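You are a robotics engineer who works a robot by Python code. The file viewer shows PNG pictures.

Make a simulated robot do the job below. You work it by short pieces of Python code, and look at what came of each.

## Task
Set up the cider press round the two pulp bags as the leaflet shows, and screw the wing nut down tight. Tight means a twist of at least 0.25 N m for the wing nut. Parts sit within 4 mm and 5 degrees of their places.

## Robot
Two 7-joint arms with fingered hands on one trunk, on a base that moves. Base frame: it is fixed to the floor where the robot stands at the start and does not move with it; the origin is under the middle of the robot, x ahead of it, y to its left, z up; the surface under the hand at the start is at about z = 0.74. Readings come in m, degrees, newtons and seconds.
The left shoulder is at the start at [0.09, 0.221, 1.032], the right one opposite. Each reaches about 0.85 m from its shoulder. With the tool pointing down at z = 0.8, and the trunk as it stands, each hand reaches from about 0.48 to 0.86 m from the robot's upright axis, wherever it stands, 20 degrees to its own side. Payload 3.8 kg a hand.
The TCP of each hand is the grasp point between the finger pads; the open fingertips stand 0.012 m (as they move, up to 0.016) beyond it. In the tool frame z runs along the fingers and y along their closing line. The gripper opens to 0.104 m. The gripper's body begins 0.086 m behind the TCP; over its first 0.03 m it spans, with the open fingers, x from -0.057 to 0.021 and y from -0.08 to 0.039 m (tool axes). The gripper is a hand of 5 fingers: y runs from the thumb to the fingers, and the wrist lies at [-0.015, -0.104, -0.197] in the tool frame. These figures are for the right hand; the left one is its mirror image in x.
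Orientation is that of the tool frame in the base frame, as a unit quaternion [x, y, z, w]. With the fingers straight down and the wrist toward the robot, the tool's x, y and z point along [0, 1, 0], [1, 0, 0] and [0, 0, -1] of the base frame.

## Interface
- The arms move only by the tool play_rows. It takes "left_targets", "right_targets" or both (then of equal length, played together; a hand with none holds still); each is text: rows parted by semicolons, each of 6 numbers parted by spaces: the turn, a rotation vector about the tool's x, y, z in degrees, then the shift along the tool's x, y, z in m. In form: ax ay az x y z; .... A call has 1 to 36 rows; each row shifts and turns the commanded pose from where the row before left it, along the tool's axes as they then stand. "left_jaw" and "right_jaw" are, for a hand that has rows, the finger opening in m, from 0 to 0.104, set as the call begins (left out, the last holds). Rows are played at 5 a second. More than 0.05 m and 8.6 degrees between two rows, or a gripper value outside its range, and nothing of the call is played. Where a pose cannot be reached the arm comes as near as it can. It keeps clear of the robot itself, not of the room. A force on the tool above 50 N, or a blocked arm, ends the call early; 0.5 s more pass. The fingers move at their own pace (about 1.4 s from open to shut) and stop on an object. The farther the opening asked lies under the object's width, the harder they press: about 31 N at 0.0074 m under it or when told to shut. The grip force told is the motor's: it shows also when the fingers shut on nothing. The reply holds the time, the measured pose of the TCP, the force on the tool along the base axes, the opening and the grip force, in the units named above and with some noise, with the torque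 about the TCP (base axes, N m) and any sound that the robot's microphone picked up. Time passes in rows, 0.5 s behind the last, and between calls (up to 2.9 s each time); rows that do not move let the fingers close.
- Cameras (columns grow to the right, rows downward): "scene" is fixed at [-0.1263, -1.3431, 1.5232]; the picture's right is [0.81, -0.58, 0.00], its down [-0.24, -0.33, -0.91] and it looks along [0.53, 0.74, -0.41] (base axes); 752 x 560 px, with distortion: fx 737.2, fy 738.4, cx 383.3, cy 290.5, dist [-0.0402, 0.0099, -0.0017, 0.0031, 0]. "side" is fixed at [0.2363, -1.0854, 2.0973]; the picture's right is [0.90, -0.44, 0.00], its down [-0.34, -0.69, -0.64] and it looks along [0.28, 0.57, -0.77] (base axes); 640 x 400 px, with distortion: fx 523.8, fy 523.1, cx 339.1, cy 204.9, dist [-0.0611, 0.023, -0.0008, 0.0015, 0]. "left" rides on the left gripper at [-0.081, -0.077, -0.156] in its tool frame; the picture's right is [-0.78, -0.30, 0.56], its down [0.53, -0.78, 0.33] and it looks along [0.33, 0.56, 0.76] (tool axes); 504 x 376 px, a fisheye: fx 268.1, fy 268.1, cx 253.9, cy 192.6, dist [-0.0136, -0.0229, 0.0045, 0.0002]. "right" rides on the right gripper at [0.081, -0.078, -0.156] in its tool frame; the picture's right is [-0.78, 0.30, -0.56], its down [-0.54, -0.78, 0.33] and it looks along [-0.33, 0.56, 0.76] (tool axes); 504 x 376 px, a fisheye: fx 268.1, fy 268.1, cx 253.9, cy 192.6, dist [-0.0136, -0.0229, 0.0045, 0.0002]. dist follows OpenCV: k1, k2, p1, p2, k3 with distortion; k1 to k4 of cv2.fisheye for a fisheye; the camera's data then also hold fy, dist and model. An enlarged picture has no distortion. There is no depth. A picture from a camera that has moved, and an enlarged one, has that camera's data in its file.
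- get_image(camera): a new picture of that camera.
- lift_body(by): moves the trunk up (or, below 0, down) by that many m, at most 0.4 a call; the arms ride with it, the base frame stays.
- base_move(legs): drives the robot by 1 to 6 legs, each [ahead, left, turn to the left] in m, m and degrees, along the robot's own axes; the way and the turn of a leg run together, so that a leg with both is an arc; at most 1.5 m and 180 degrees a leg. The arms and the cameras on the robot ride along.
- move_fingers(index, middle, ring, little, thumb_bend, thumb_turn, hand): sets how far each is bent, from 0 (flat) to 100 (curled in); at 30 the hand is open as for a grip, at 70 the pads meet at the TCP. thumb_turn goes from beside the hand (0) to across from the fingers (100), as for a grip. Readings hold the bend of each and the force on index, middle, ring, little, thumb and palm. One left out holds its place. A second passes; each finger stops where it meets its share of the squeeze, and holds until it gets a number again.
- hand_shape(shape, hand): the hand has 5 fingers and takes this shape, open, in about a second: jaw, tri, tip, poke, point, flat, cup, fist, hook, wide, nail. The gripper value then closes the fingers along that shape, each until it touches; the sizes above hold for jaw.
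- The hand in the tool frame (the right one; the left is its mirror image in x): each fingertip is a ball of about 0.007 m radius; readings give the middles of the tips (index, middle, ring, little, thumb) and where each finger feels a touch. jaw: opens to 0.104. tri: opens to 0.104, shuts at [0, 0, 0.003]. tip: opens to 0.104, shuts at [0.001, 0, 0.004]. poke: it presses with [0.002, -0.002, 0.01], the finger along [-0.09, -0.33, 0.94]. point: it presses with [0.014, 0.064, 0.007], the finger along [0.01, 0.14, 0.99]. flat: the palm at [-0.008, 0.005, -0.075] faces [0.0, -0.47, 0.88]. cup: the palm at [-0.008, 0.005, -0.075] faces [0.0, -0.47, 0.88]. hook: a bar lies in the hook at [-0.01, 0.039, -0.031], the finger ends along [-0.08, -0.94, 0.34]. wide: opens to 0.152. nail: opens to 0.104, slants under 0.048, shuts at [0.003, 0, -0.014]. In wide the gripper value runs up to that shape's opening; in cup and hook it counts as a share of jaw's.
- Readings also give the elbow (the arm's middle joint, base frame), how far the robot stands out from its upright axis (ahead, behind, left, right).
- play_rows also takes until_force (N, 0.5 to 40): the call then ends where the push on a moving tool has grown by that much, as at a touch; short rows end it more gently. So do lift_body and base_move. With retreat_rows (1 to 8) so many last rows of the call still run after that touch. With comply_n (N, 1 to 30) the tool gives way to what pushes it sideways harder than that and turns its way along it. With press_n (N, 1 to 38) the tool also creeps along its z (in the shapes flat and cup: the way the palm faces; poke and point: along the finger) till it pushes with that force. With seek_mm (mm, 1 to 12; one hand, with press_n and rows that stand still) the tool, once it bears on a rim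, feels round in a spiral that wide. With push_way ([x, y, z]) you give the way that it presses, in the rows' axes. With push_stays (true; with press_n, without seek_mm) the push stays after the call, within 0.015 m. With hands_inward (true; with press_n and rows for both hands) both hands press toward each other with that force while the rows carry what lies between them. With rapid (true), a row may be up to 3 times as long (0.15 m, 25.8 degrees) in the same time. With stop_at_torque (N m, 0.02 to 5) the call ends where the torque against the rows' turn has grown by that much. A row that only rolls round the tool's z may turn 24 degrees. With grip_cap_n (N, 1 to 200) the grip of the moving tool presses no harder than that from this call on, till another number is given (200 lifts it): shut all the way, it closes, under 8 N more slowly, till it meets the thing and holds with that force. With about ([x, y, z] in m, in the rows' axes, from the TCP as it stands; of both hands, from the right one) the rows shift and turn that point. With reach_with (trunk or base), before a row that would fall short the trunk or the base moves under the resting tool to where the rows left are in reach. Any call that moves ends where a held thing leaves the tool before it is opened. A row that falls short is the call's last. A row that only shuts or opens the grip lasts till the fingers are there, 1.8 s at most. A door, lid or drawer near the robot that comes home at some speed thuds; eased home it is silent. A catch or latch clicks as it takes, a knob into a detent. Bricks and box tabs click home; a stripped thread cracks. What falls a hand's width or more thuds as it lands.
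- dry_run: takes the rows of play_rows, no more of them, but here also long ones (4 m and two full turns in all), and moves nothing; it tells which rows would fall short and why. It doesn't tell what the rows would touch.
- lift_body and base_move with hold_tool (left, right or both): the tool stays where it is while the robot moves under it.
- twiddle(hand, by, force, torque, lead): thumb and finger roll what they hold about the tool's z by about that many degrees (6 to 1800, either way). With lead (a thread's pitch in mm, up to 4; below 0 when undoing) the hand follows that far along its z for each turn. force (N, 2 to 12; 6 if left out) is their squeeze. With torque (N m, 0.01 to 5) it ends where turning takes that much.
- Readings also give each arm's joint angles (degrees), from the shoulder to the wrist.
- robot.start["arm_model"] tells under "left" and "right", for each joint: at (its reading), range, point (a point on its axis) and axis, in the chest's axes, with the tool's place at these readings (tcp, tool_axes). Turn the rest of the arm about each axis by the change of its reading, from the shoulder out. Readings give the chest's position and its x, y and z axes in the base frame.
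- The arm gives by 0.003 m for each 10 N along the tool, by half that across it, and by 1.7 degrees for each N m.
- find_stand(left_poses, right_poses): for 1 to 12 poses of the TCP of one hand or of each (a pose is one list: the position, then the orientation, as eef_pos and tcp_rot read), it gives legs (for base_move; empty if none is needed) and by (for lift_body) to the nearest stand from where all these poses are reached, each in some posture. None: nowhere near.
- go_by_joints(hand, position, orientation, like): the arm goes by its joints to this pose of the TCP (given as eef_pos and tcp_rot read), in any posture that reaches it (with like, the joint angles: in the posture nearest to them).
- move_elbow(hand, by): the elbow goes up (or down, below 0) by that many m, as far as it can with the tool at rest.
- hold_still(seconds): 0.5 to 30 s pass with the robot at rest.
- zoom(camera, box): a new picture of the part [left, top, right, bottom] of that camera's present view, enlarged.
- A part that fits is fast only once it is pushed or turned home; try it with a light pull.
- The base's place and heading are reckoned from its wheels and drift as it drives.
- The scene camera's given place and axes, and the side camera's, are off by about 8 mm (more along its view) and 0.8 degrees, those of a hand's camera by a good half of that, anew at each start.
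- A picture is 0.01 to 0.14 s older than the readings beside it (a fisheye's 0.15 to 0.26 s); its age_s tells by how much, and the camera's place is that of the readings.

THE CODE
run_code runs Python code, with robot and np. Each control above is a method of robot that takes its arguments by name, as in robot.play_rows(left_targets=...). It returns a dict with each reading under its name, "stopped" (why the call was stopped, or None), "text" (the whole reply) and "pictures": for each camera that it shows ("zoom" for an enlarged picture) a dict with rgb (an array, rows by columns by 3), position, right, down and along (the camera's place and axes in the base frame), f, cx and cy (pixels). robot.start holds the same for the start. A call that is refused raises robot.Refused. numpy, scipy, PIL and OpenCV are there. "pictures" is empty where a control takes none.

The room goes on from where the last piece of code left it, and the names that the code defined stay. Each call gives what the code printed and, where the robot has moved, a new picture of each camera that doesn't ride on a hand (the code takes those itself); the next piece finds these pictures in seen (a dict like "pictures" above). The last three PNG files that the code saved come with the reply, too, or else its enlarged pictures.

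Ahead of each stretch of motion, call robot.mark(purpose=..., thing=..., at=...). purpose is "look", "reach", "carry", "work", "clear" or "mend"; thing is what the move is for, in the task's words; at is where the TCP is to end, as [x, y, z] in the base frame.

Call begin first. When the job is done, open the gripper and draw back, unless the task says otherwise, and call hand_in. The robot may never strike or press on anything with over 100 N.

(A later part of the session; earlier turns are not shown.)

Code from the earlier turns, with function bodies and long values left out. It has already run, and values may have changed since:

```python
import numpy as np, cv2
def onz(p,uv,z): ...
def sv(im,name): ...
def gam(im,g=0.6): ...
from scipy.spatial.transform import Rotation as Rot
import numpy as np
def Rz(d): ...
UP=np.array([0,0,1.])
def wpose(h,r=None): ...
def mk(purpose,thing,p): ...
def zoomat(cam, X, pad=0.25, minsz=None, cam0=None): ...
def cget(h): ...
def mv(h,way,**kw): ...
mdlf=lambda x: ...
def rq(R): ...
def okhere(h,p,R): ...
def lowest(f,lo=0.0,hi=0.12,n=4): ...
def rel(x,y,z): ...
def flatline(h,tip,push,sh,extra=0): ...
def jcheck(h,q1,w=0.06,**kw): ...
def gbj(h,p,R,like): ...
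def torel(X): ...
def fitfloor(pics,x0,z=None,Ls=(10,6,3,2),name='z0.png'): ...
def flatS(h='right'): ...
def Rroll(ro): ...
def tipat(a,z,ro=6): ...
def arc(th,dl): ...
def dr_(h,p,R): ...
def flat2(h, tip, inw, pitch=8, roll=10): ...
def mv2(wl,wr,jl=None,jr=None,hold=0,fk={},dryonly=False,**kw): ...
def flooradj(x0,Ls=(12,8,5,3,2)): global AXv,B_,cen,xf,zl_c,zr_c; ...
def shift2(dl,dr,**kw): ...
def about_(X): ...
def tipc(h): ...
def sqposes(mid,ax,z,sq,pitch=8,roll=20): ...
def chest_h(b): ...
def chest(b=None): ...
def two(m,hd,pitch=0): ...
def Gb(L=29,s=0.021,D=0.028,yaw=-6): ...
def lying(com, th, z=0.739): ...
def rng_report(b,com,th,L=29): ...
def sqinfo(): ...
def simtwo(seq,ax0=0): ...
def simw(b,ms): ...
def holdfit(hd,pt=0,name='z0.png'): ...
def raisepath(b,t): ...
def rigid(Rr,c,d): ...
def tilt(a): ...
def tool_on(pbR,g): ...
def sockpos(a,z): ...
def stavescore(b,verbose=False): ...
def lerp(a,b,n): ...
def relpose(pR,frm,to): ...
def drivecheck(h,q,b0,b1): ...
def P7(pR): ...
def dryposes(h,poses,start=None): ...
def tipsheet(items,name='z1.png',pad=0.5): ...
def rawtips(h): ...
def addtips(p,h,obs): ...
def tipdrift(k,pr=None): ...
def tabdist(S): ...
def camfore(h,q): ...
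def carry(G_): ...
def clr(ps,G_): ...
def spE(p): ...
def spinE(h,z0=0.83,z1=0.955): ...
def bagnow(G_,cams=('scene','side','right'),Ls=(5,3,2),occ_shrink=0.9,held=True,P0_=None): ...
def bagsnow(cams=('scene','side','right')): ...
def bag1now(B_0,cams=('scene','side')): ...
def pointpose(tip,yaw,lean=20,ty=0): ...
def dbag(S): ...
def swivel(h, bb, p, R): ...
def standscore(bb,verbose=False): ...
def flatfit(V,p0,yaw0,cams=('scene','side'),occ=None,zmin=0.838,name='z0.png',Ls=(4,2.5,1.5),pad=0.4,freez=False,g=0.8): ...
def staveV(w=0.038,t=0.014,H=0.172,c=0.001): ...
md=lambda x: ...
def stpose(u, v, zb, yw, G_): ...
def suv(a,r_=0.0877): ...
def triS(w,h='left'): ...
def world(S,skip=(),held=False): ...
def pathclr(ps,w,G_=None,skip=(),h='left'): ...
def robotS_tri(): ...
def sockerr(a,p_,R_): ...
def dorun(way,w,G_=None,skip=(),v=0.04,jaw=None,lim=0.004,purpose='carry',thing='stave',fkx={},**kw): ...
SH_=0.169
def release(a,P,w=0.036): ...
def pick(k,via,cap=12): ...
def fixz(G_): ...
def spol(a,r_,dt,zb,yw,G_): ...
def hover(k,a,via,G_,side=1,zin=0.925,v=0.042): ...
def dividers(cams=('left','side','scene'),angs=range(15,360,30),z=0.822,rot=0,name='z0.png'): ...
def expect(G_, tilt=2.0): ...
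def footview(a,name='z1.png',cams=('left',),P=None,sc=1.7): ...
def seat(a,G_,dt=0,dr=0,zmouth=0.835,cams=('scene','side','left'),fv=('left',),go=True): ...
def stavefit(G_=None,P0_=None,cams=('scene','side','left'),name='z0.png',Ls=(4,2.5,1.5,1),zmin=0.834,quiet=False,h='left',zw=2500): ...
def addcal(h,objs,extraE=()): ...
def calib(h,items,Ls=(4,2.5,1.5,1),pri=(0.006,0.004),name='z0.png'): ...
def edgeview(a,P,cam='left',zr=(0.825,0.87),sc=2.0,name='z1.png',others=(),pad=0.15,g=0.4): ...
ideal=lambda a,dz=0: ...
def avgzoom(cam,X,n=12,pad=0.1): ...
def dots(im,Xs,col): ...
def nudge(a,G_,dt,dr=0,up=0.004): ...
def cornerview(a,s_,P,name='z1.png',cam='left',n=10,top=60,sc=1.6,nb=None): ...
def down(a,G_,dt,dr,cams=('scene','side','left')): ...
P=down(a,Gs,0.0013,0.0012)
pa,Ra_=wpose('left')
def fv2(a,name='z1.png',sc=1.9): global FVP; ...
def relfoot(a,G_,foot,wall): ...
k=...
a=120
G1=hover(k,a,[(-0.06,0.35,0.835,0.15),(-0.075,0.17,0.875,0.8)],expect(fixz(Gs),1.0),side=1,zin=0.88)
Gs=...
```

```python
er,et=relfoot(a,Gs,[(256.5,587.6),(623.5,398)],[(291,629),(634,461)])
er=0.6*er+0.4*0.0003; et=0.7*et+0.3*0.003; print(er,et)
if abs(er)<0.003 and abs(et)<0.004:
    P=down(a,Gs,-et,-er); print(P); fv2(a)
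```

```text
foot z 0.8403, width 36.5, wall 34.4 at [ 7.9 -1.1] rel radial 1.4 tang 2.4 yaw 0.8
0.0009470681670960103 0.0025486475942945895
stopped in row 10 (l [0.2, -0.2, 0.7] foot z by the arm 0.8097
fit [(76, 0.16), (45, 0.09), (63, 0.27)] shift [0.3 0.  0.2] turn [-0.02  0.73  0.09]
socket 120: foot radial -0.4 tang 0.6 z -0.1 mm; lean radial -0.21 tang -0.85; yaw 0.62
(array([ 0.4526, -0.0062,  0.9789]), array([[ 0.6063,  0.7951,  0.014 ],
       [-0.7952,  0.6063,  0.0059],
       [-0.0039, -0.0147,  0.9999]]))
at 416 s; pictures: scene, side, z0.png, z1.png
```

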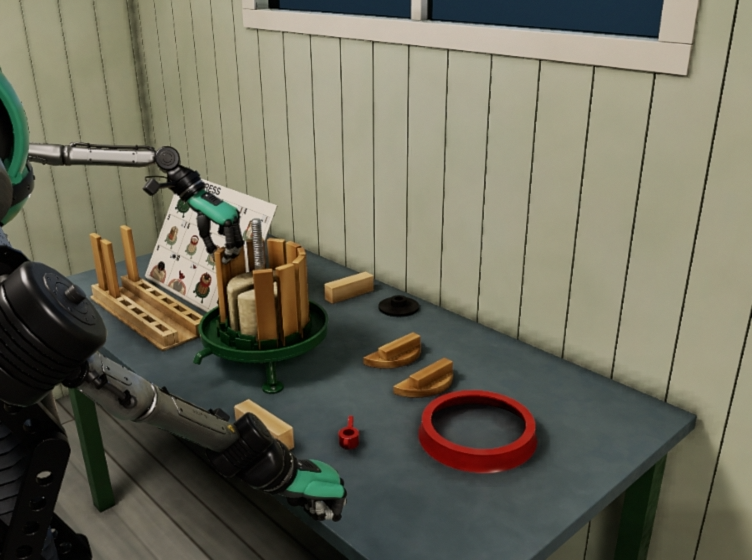

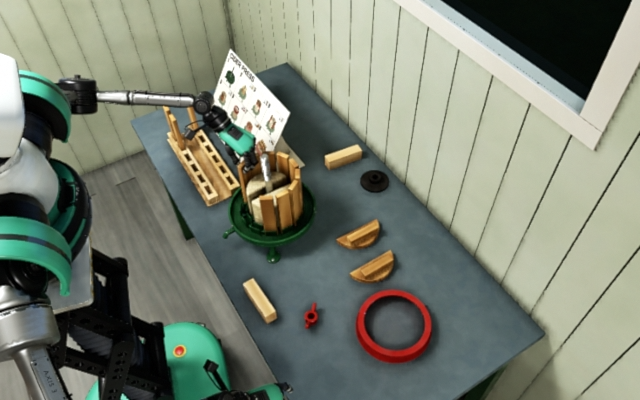

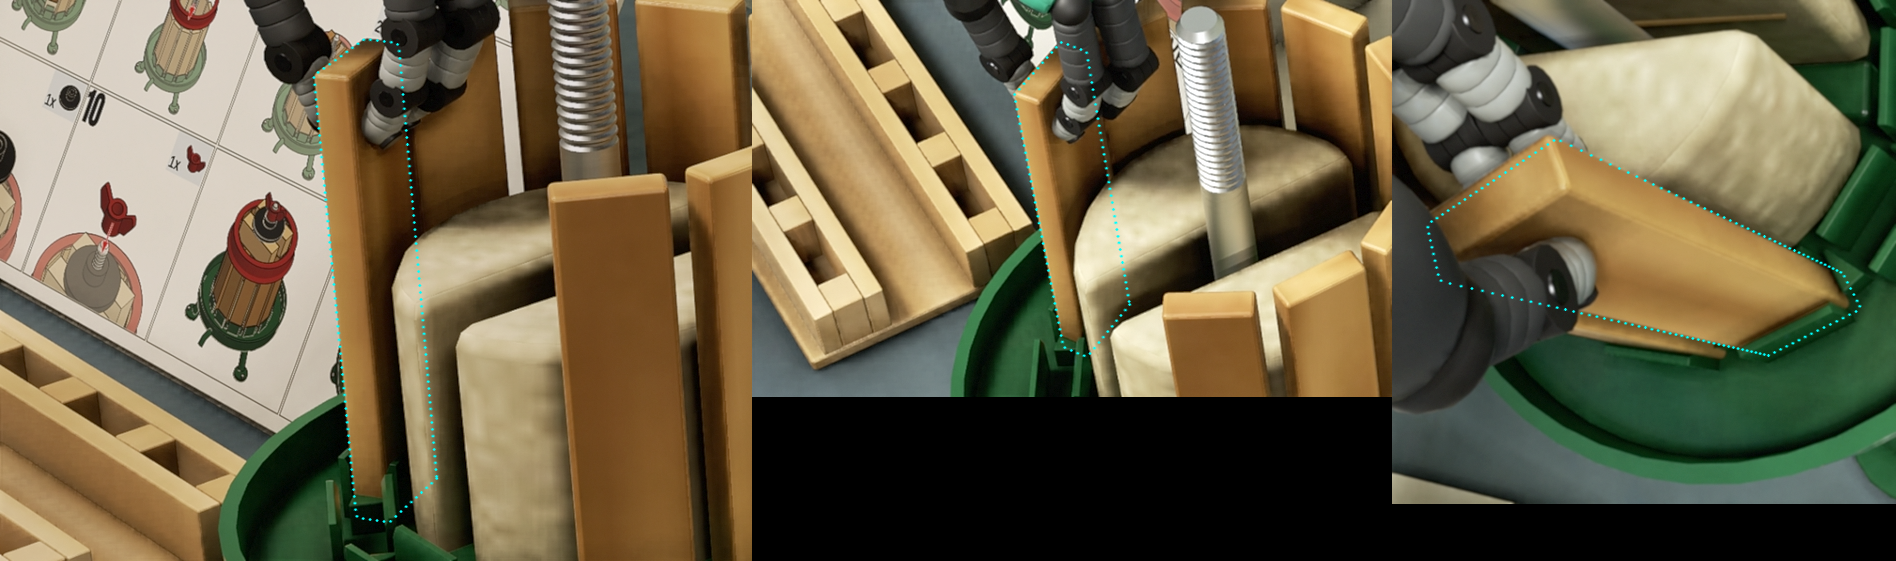

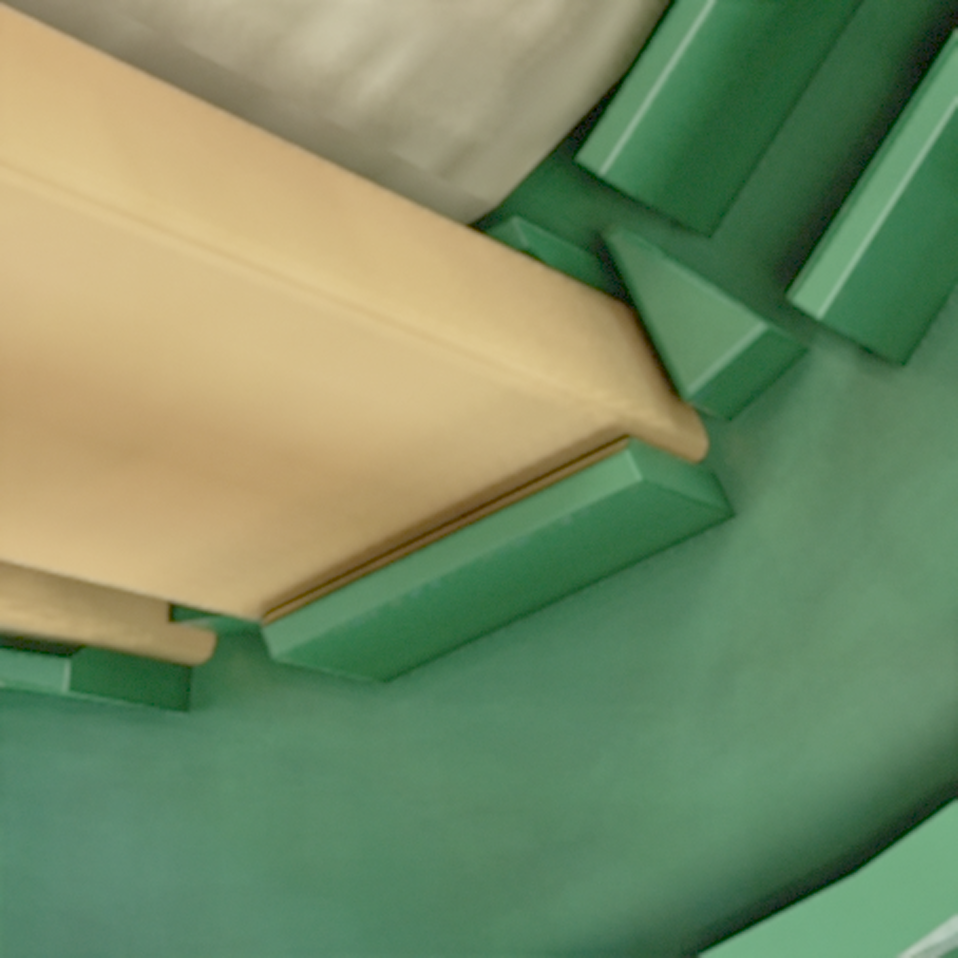

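```python
if release(a,ideal(a)):
    k='N4'; Gs=pick(k,via=[((-0.075,0.17,1.025),0.3),((-0.125,0.37,0.99),0.85)])
    print(Gs)
```

```text
released, force 0.1 w 0.035
15 {'h-rack': 0.022, 'h-staves': 0.009} 
left t=421.6 stop: None p [0.3202 0.3633 0.9034] yaw 6.8 z [-0.005  0.002 -1.   ] F [-0.3, 0.9, 0.5] M [-0.04, 0.0, 0.0] w 0.0366 g 0.2 [0.0, 0.0, 0.1, 0.0, 0.0, 0.0] q [86.0, 98.5, -136.5, 78.1, 162.4, -9.2, -67.6] 
   >> left joints allow a turn about the tool's z of: [0.0, -10.0]
   >> stops so far: 2
off [ 0.4 -0.6  2.4]
0.0088 [5.9, 5.3, 0.0, 0.1, 11.2, 0.0]
fit [(24, 0.14), (59, 0.08), (74, 0.2)] shift [-1.5  0.6  0.1] turn [-1.16 -0.06 -0.62]
(array([ 0.001 , -0.001 , -0.0143]), array([[-0.0126,  0.9997,  0.021 ],
       [ 0.9999,  0.0126, -0.0022],
       [-0.0025,  0.021 , -0.9998]]))
at 423 s; pictures: scene, side, z1.png
```

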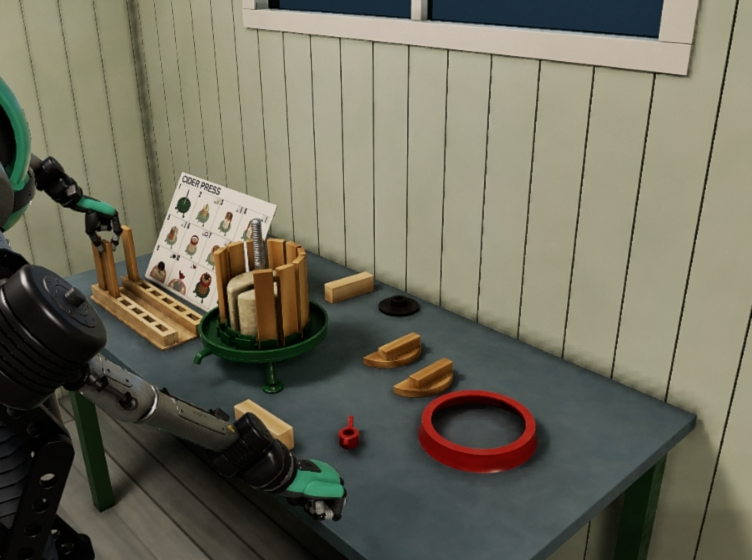

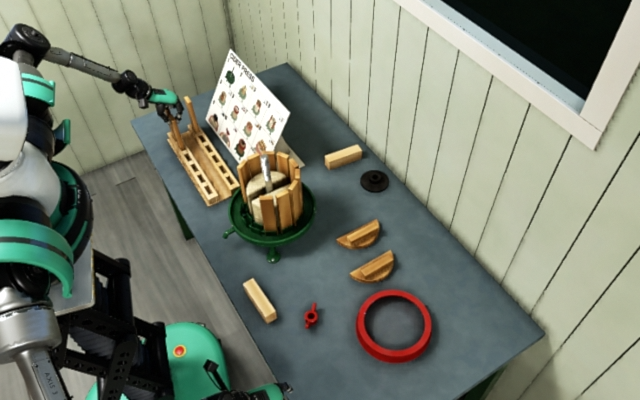

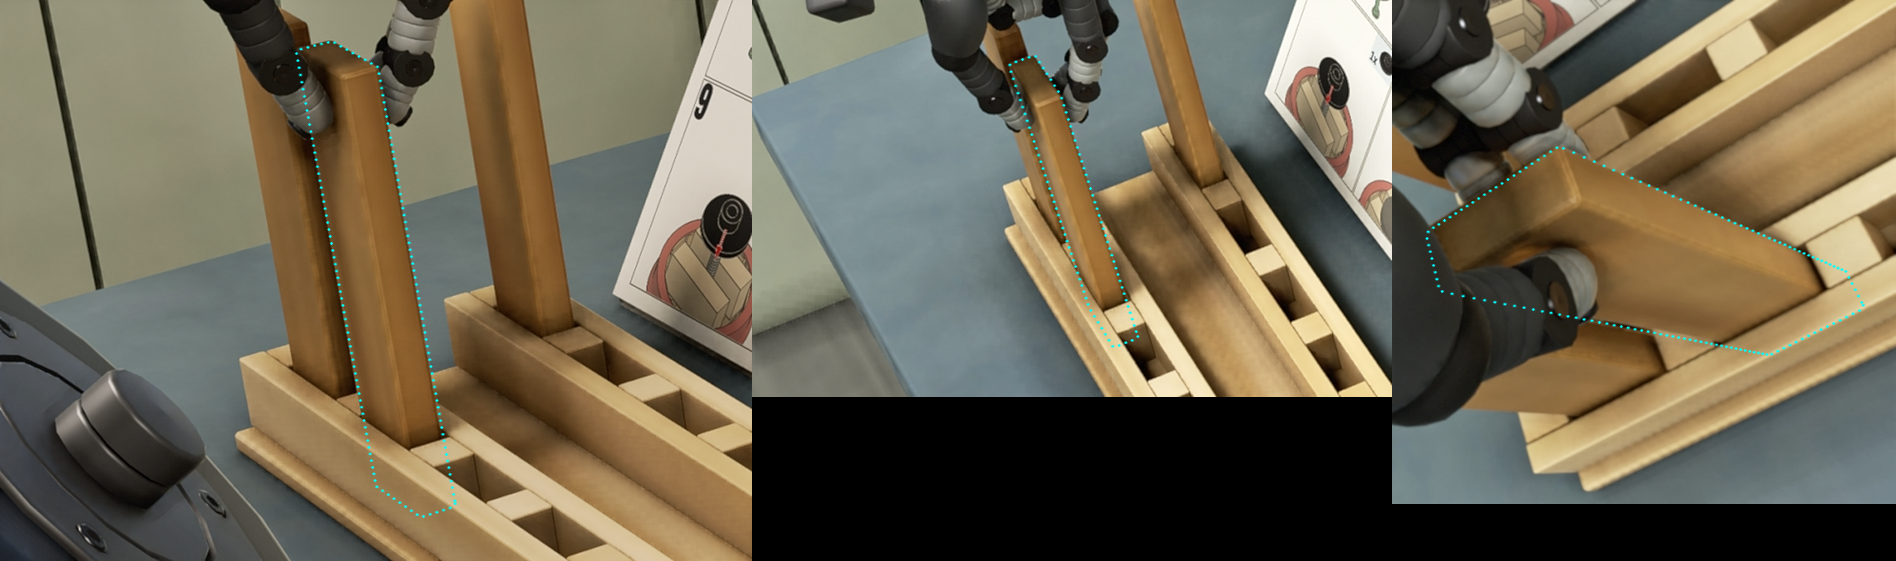

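```python
a=150
G1=hover(k,a,[(-0.128,0.35,0.835,0.15),(-0.125,0.15,0.875,0.8)],expect(fixz(Gs),1.0),side=0.6,zin=0.88)
if G1 is not None:
    Gs=G1; fv2(a)
```

```text
15 {'h-rack': 0.027, 'h-staves': 0.014, 's-base': 0.008, 's-bag1': 0.012, 's-rack': 0.023, 's-staves': 0.007} 
left t=427.5 stop: None p [ 0.4222 -0.0442  0.9953] yaw -22.8 z [ 0.022  0.009 -1.   ] F [-0.3, -0.1, 0.0] M [-0.02, 0.04, 0.03] w 0.0086 g 12.3 [5.8, 5.6, 0.0, 0.0, 11.5, 0.0] q [60.6, 76.3, -88.7, 118.2, 39.9, -39.9, 48.4] 
   >> left_touch: [[-0.0079, 0.0061, 0.0042], [0.0073, 0.006, 0.0032], -, -, [0.0003, -0.0075, 0.0036]]
   >> left joints allow a turn about the tool's z of: [20.0, -140.0]
   >> stops so far: 2
fit [(131, 0.08), (79, 0.28), (90, 0.35)] shift [ 1.   0.9 -0. ] turn [ 1.51 -1.08 -0.27]
socket 150: foot radial -1.4 tang -4.6 z 30.8 mm; lean radial 0.40 tang 1.56; yaw -0.44
at 428 s; pictures: scene, side, z0.png, z1.png
```

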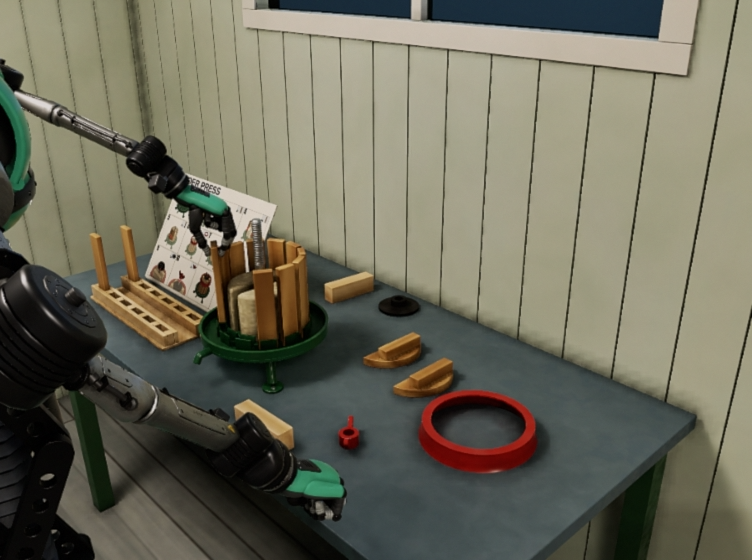

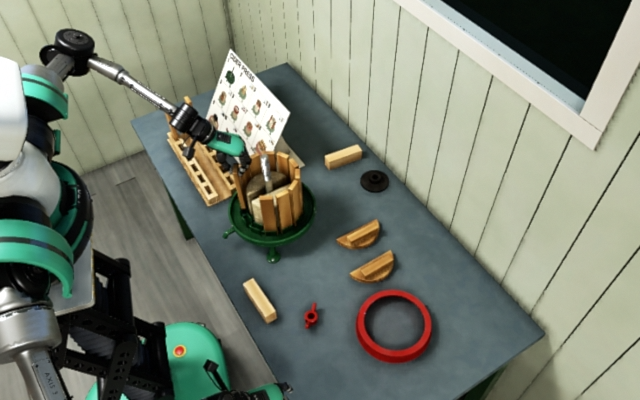

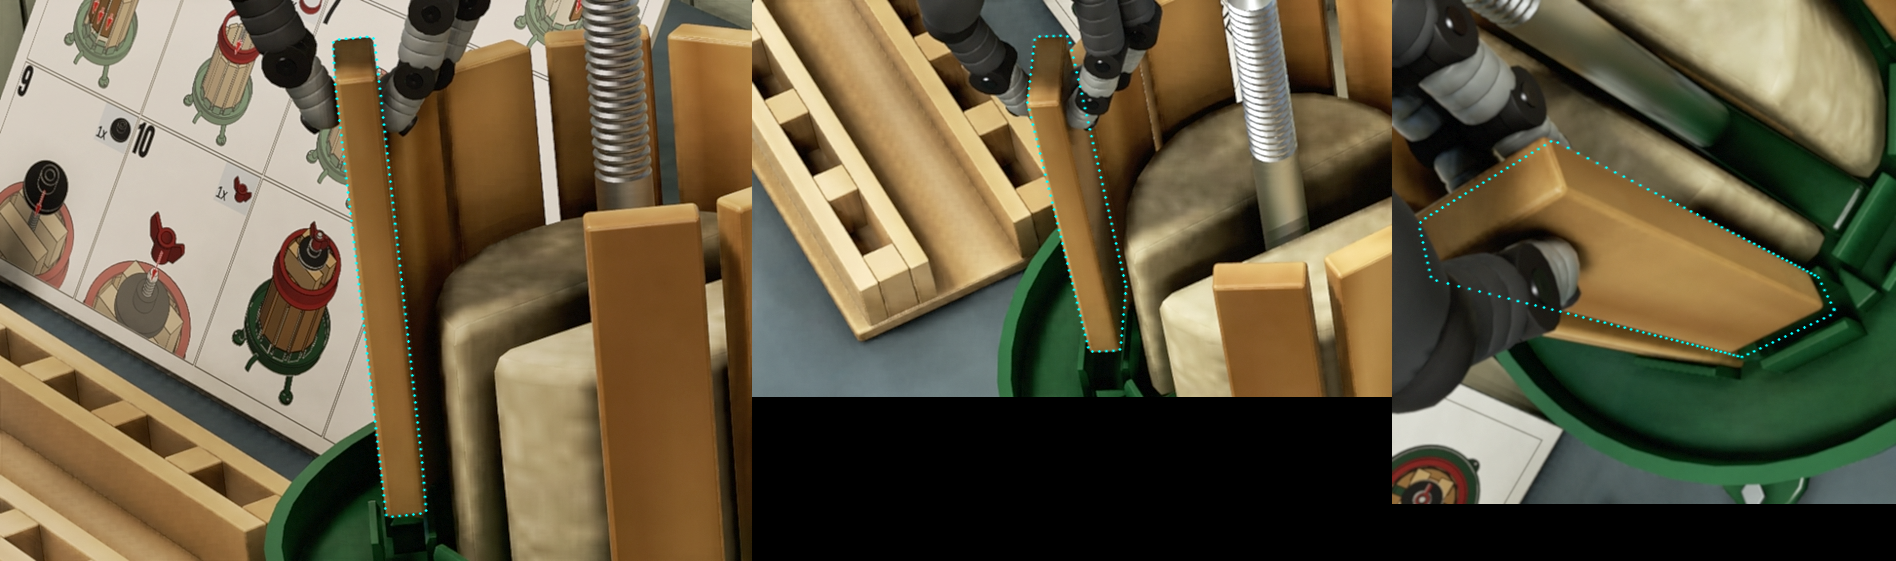

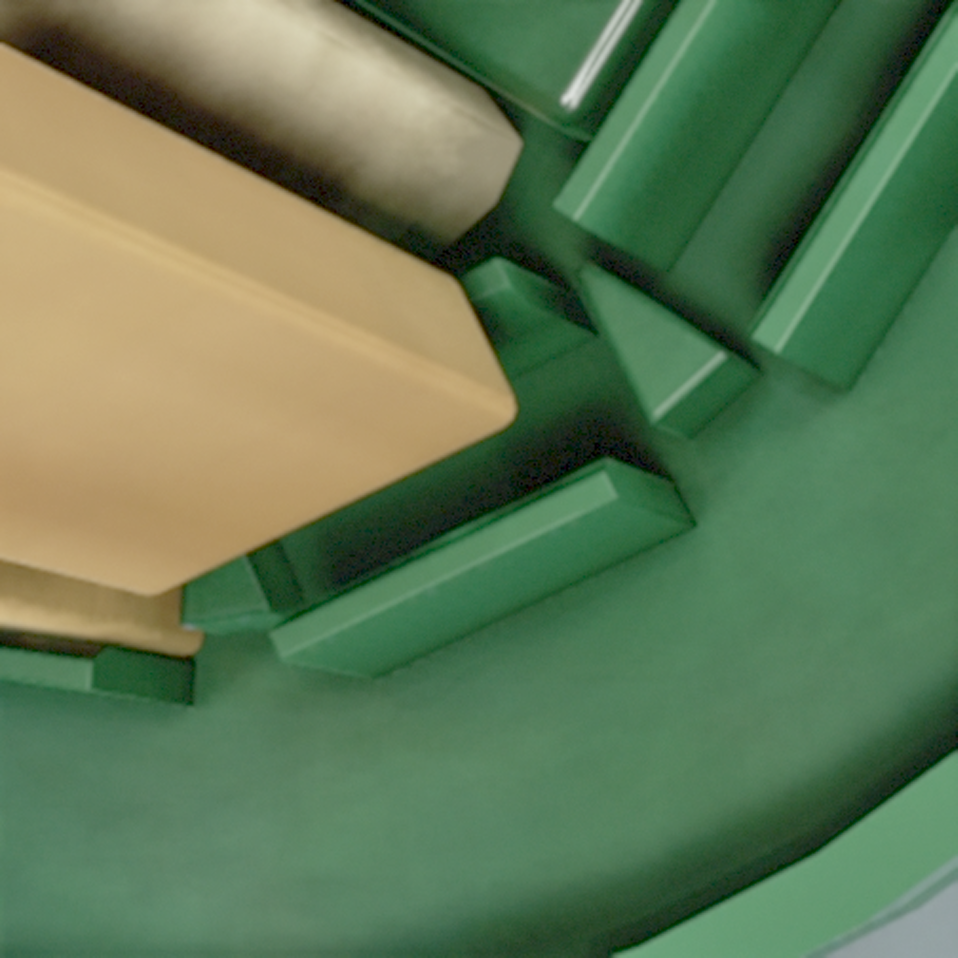

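```python
def down(a,G_,dt,dr,lean=(0,0),cams=('scene','side','left')):
    p_,R_=cget('left'); Ra=Rz(6.7+a); d=Ra@[dr,dt,0]; zf=(lambda p,R: (p+R@G_[0])[2]-SH_)(*wpose('left'))
    ft=R_@(G_[0]-G_[1][:,2]*SH_); dR=Rot.from_rotvec(Ra@np.radians([lean[1],-lean[0],0])).as_matrix(); d=d-(dR@ft-ft); R2=dR@R_
    mk('carry','stave',p_+d+UP*(0.81-zf)); print('tcp shift',np.round(Ra.T@d*1e3,1))
    r=mv('left',[(p_+d+UP*(min(0.835,zf-0.001)-zf),R2,0.003),(p_+d+UP*(0.807-zf),R2)],fk=dict(v=0.005,w=2,sig=0.3),until_force=4.0,quiet=True)
    zf=(lambda p,R: (p+R@G_[0])[2]-SH_)(*wpose('left')); print(r['stopped'] and r['stopped'][:20],r['left_contact_force'],'foot z by the arm %.4f'%zf)
    p_,R_,pics=stavefit(G_,zmin=0.84,cams=cams); e,t,y_=sockerr(a,p_,R_); return ((p_,R_) if zf<0.8135 else None)
er,et=relfoot(a,Gs,[(152.6,597.3),(523.7,419)],[(279,659),(617,497)])
er=0.5*er+0.5*-0.0014; et=0.8*et+0.2*-0.0046; print(er,et)
if abs(er)<0.003 and abs(et)<0.006:
    P=down(a,Gs,-et,-er,lean=(0.2,1.4)); print(P); fv2(a)
```

```text
foot z 0.8408, width 37.2, wall 33.7 at [ 9.6 -3.4] rel radial -3.0 tang -3.9 yaw -0.5
-0.0022224370234154227 -0.004058920801826557
tcp shift [1.7 0.3 0.1]
stopped in row 8 (le [-0.2, -0.5, 0.3] foot z by the arm 0.8208
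fit [(107, 0.17), (61, 0.21), (77, 0.06)] shift [ 0.3 -0.5  0.1] turn [ 0.29 -0.28  0.53]
socket 150: foot radial 1.1 tang -3.4 z 10.9 mm; lean radial 0.25 tang 0.89; yaw 0.19
None
at 430 s; pictures: scene, side, z0.png, z1.png
```

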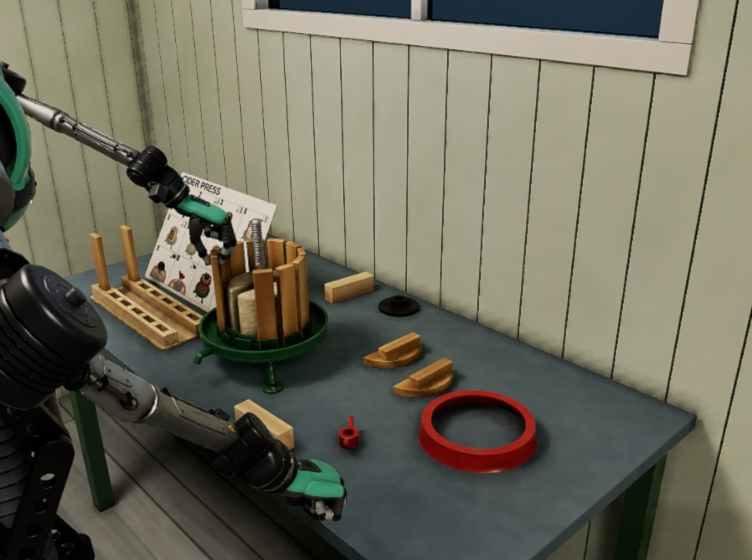

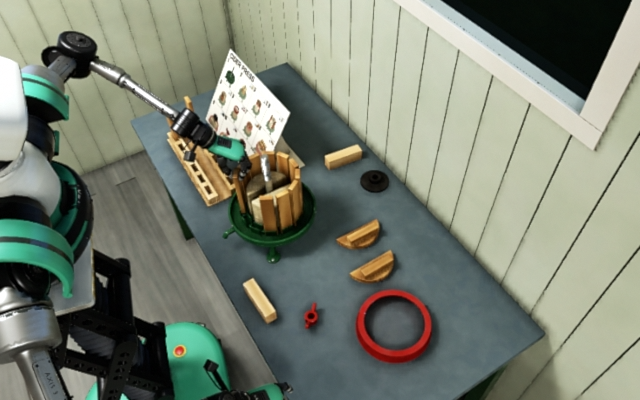

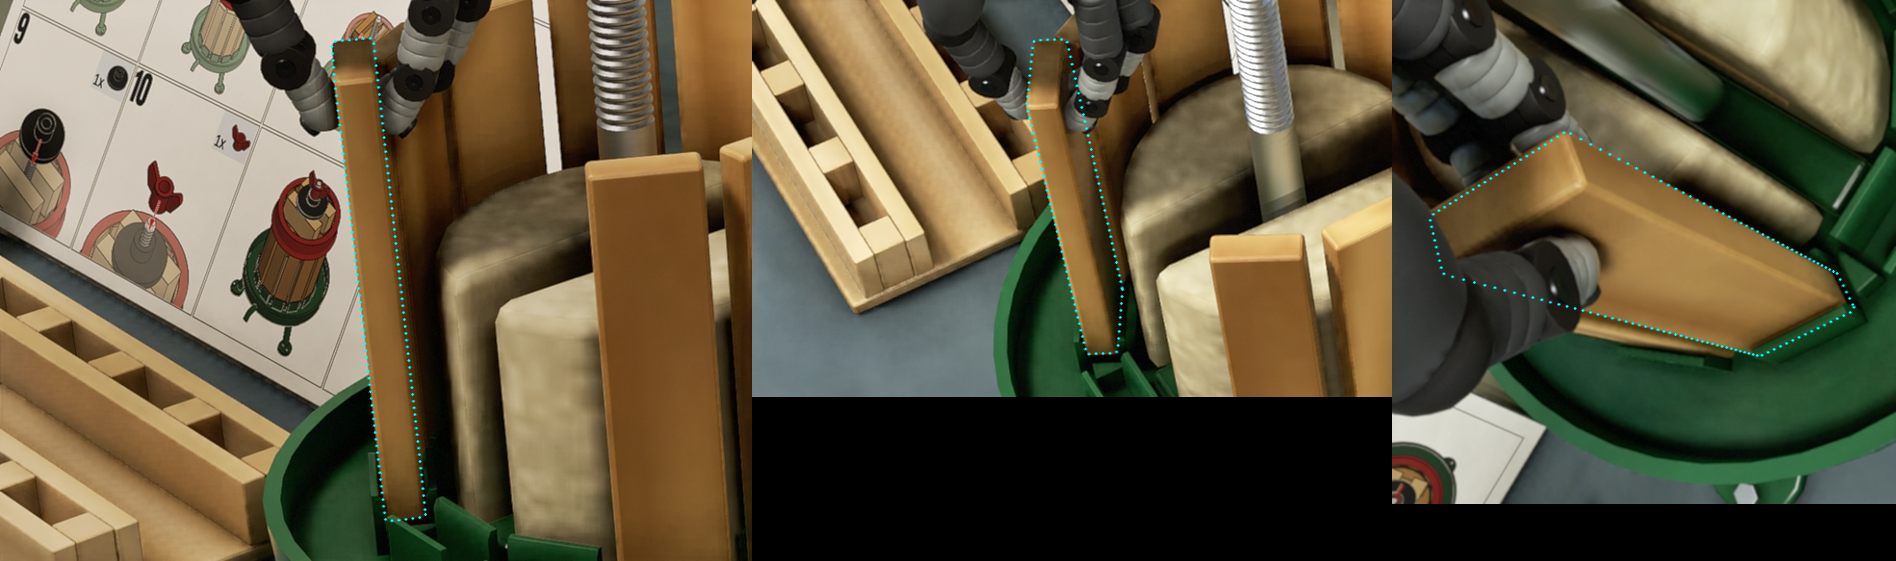

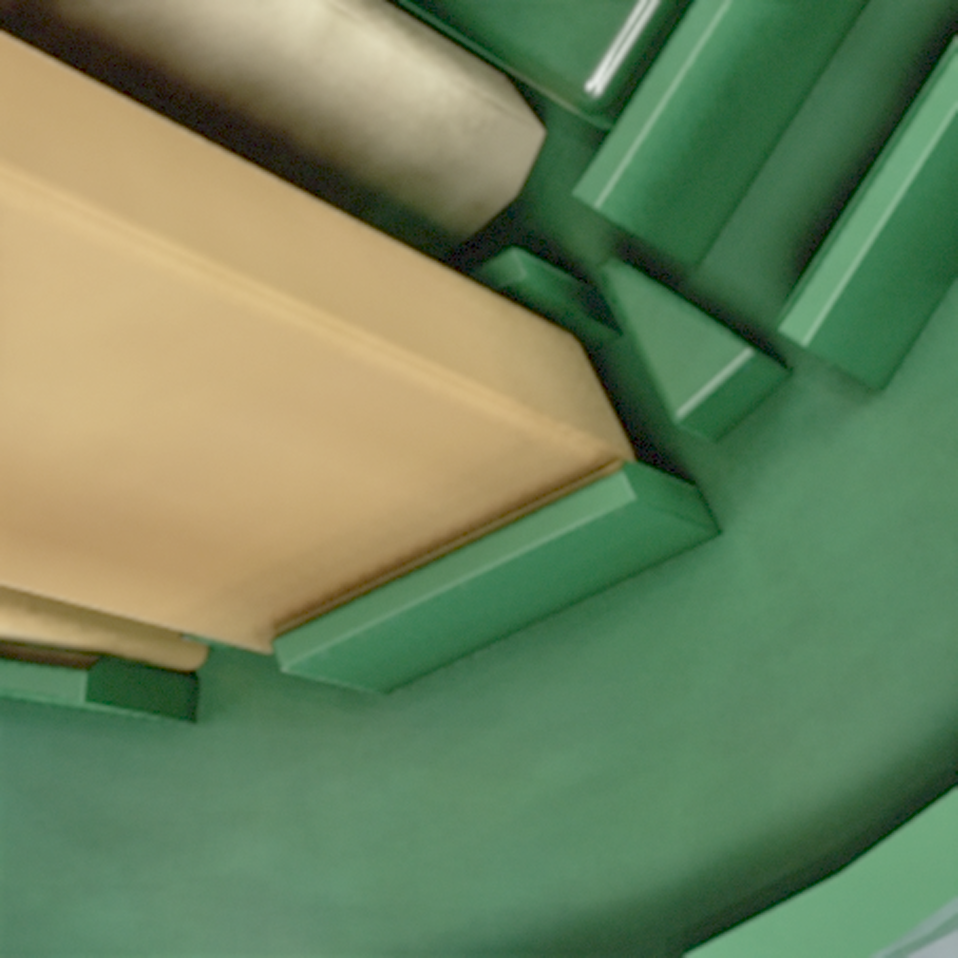

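```python
P=nudge(a,Gs,0.0034,dr=-0.0005,up=0.003); print(P); fv2(a)
```

```text
[-0.2, -0.2, 0.9] foot z by the arm 0.8107
fit [(98, 0.22), (57, 0.28), (74, 0.09)] shift [-1.2 -1.9  0.1] turn [ 0.57 -0.5  -0.21]
socket 150: foot radial 0.4 tang 1.6 z 0.9 mm; lean radial 0.35 tang 1.24; yaw -0.56
(array([ 0.4189, -0.0464,  0.9798]), array([[ 0.9145,  0.4044, -0.0142],
       [-0.4046,  0.9143, -0.0174],
       [ 0.0059,  0.0216,  0.9997]]))
at 432 s; pictures: scene, side, z0.png, z1.png
```

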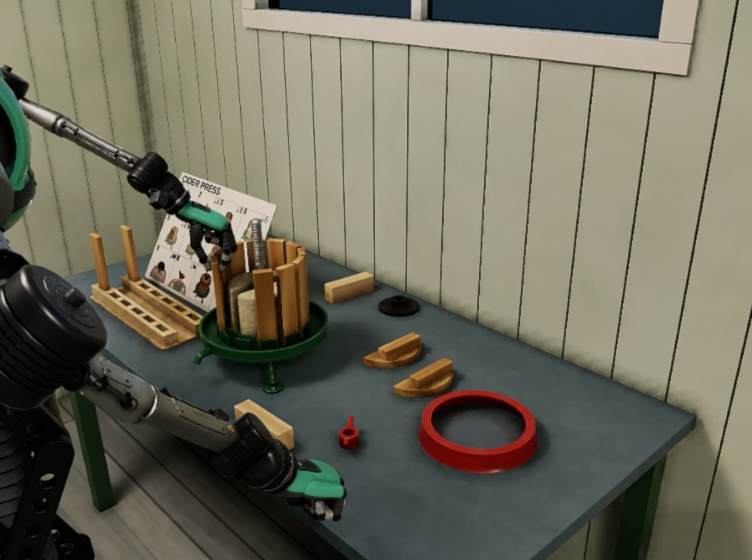

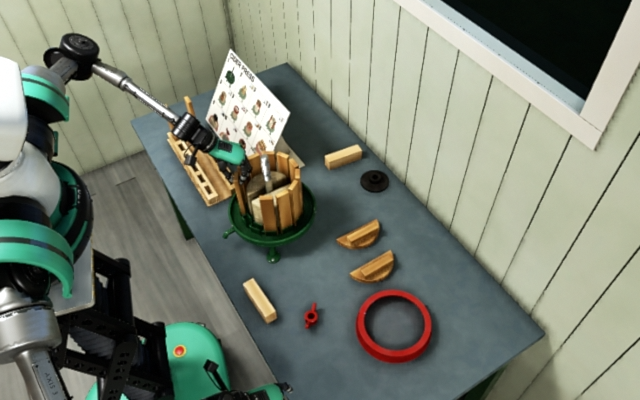

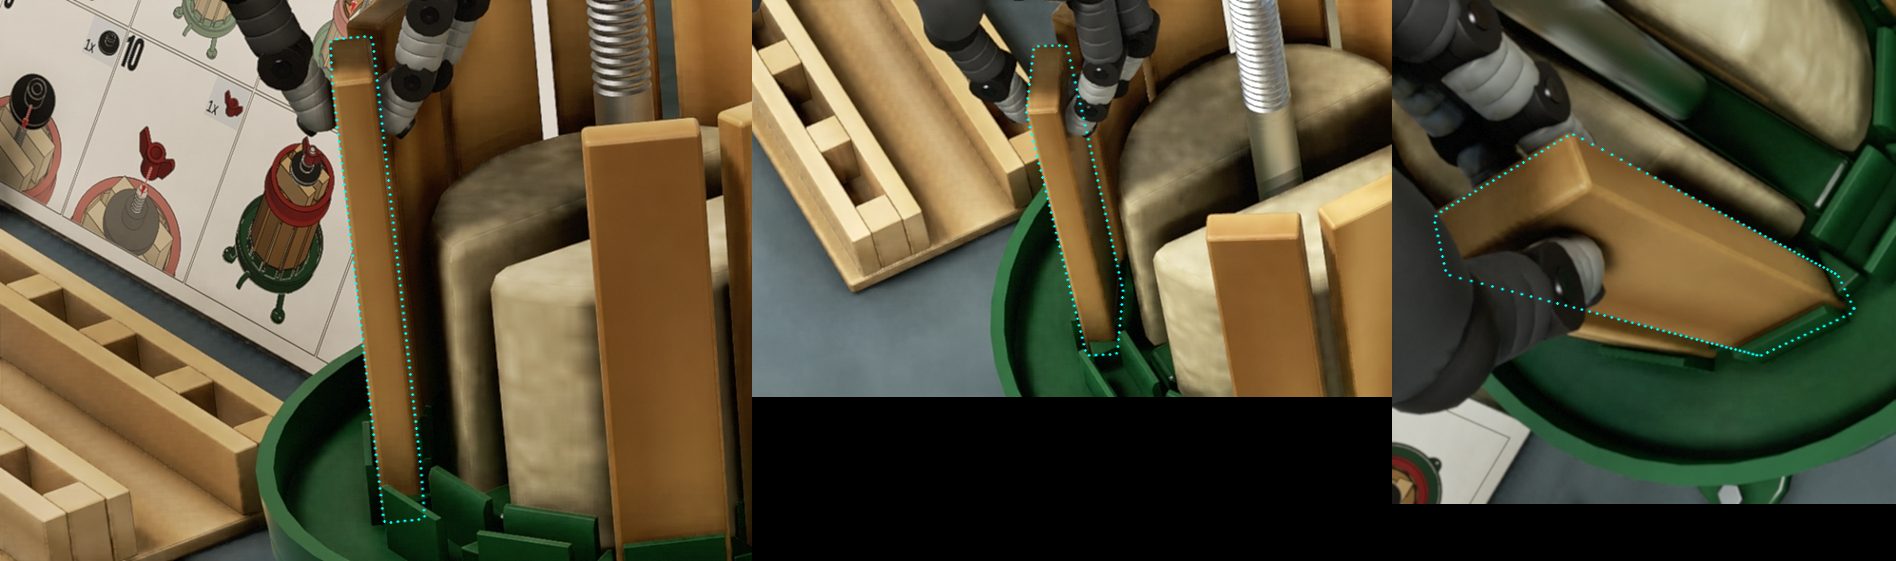

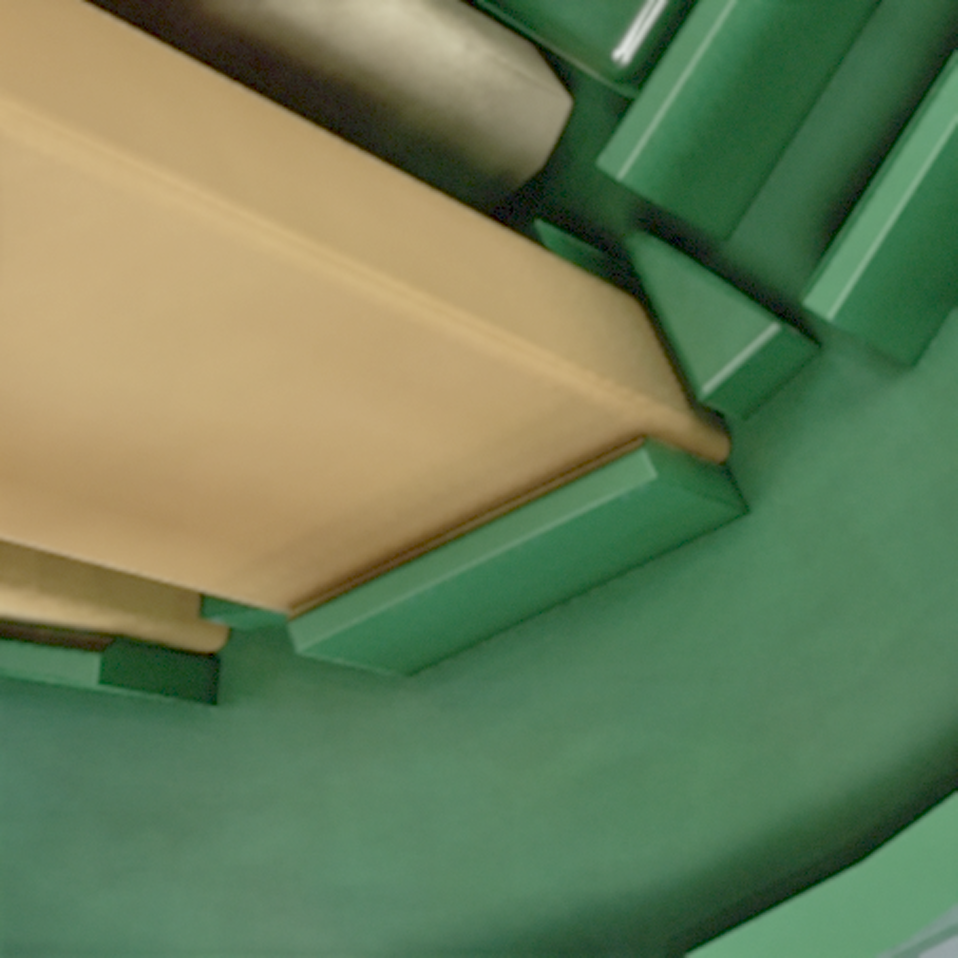

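```python
if release(a,ideal(a)):
    k='F5'; Gs=pick(k,via=[((-0.085,0.17,1.025),0.4),((-0.058,0.42,0.99),0.9)])
    print(Gs)
```

```text
released, force 0.1 w 0.0352
16 {'h-staves': 0.008} 
left t=437.7 stop: None p [0.3914 0.4339 0.9018] yaw 6.3 z [-0.003 -0.005 -1.   ] F [0.8, 0.1, 1.1] M [0.01, 0.04, -0.01] w 0.0369 g 0.3 [0.0, 0.0, 0.1, 0.0, 0.0, 0.0] q [32.8, 74.0, -78.1, 36.0, 165.1, -30.4, -70.0] 
   >> left joints allow a turn about the tool's z of: [0.0, -10.0]
   >> stops so far: 2
off [-0.8  1.1  0.8]
0.0098 [6.0, 5.2, 0.0, 0.0, 11.1, 0.1]
fit [(93, 0.17), (57, 0.41), (52, 0.18)] shift [-3.6 -1.9  0.1] turn [-0.61 -0.25 -0.81]
(array([-0.0027, -0.0033, -0.0158]), array([[-0.0075,  0.9999,  0.0088],
       [ 1.    ,  0.0076, -0.004 ],
       [-0.0041,  0.0088, -1.    ]]))
at 440 s; pictures: scene, side, z1.png
```

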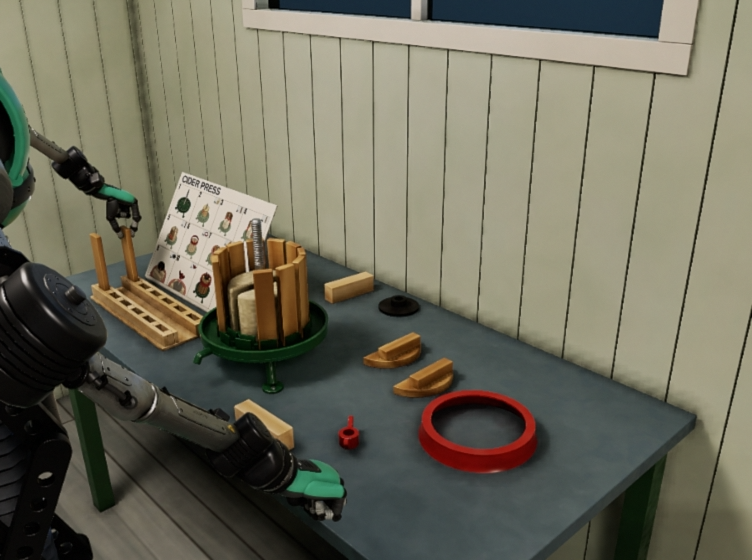

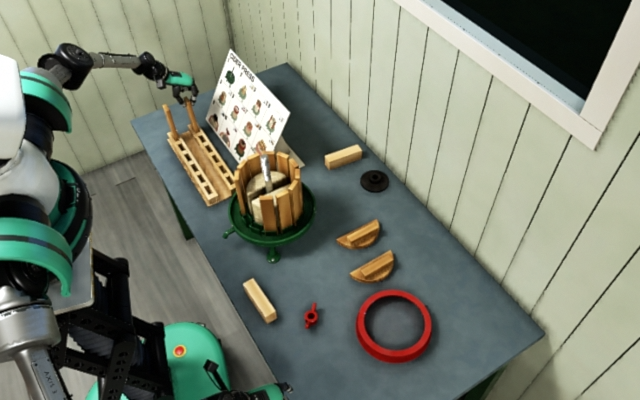

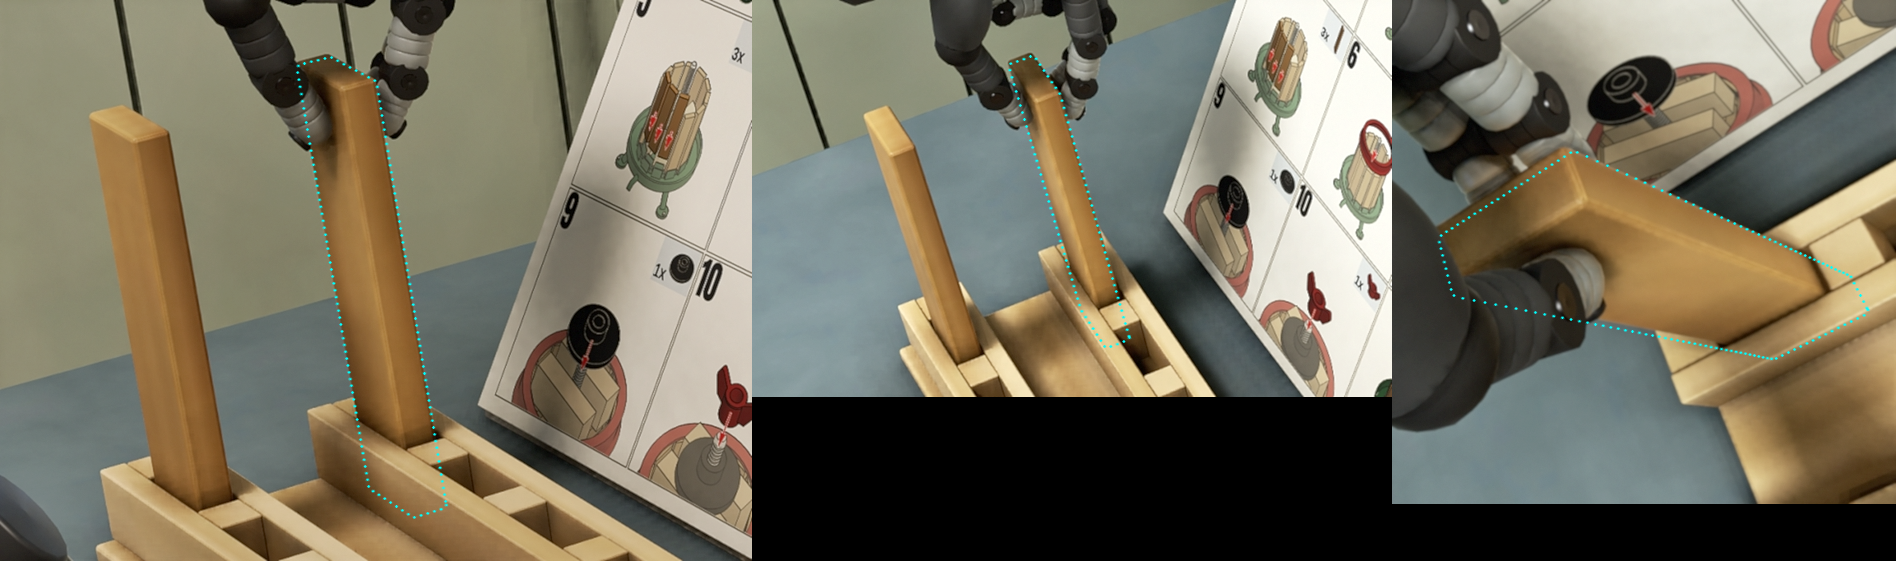

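```python
a=180
G1=hover(k,a,[(-0.07,0.41,0.835,0.15),(-0.13,0.13,0.875,0.6),(-0.128,0.02,0.885,0.9)],expect(fixz(Gs),1.0),side=0.7,zin=0.88)
if G1 is not None:
    Gs=G1; fv2(a)
```

```text
18 {'h-staves': 0.011, 's-base': 0.008, 's-bag0': 0.011, 's-bag1': 0.012, 's-staves': 0.008} 
left t=444.0 stop: None p [ 0.4171 -0.0867  0.994 ] yaw 7.0 z [ 0.013  0.01  -1.   ] F [0.5, -0.3, -1.3] M [-0.04, -0.01, 0.0] w 0.0092 g 11.5 [5.7, 4.7, 0.0, 0.1, 10.5, 0.0] q [39.6, 60.3, -67.4, 120.0, 21.0, -73.1, 79.8] 
   >> left_touch: [[-0.0078, 0.005, 0.0045], [0.0099, 0.0049, 0.003], -, -, [-0.0004, -0.009, 0.0028]]
   >> left joints allow a turn about the tool's z of: [230.0, -100.0]
   >> stops so far: 2
fit [(114, 0.25), (82, 0.17), (108, 0.25)] shift [ 0.7  3.5 -0. ] turn [ 2.34 -0.26  0.33]
socket 180: foot radial -0.2 tang -7.4 z 31.0 mm; lean radial 0.32 tang 2.25; yaw 0.17
at 444 s; pictures: scene, side, z0.png, z1.png
```

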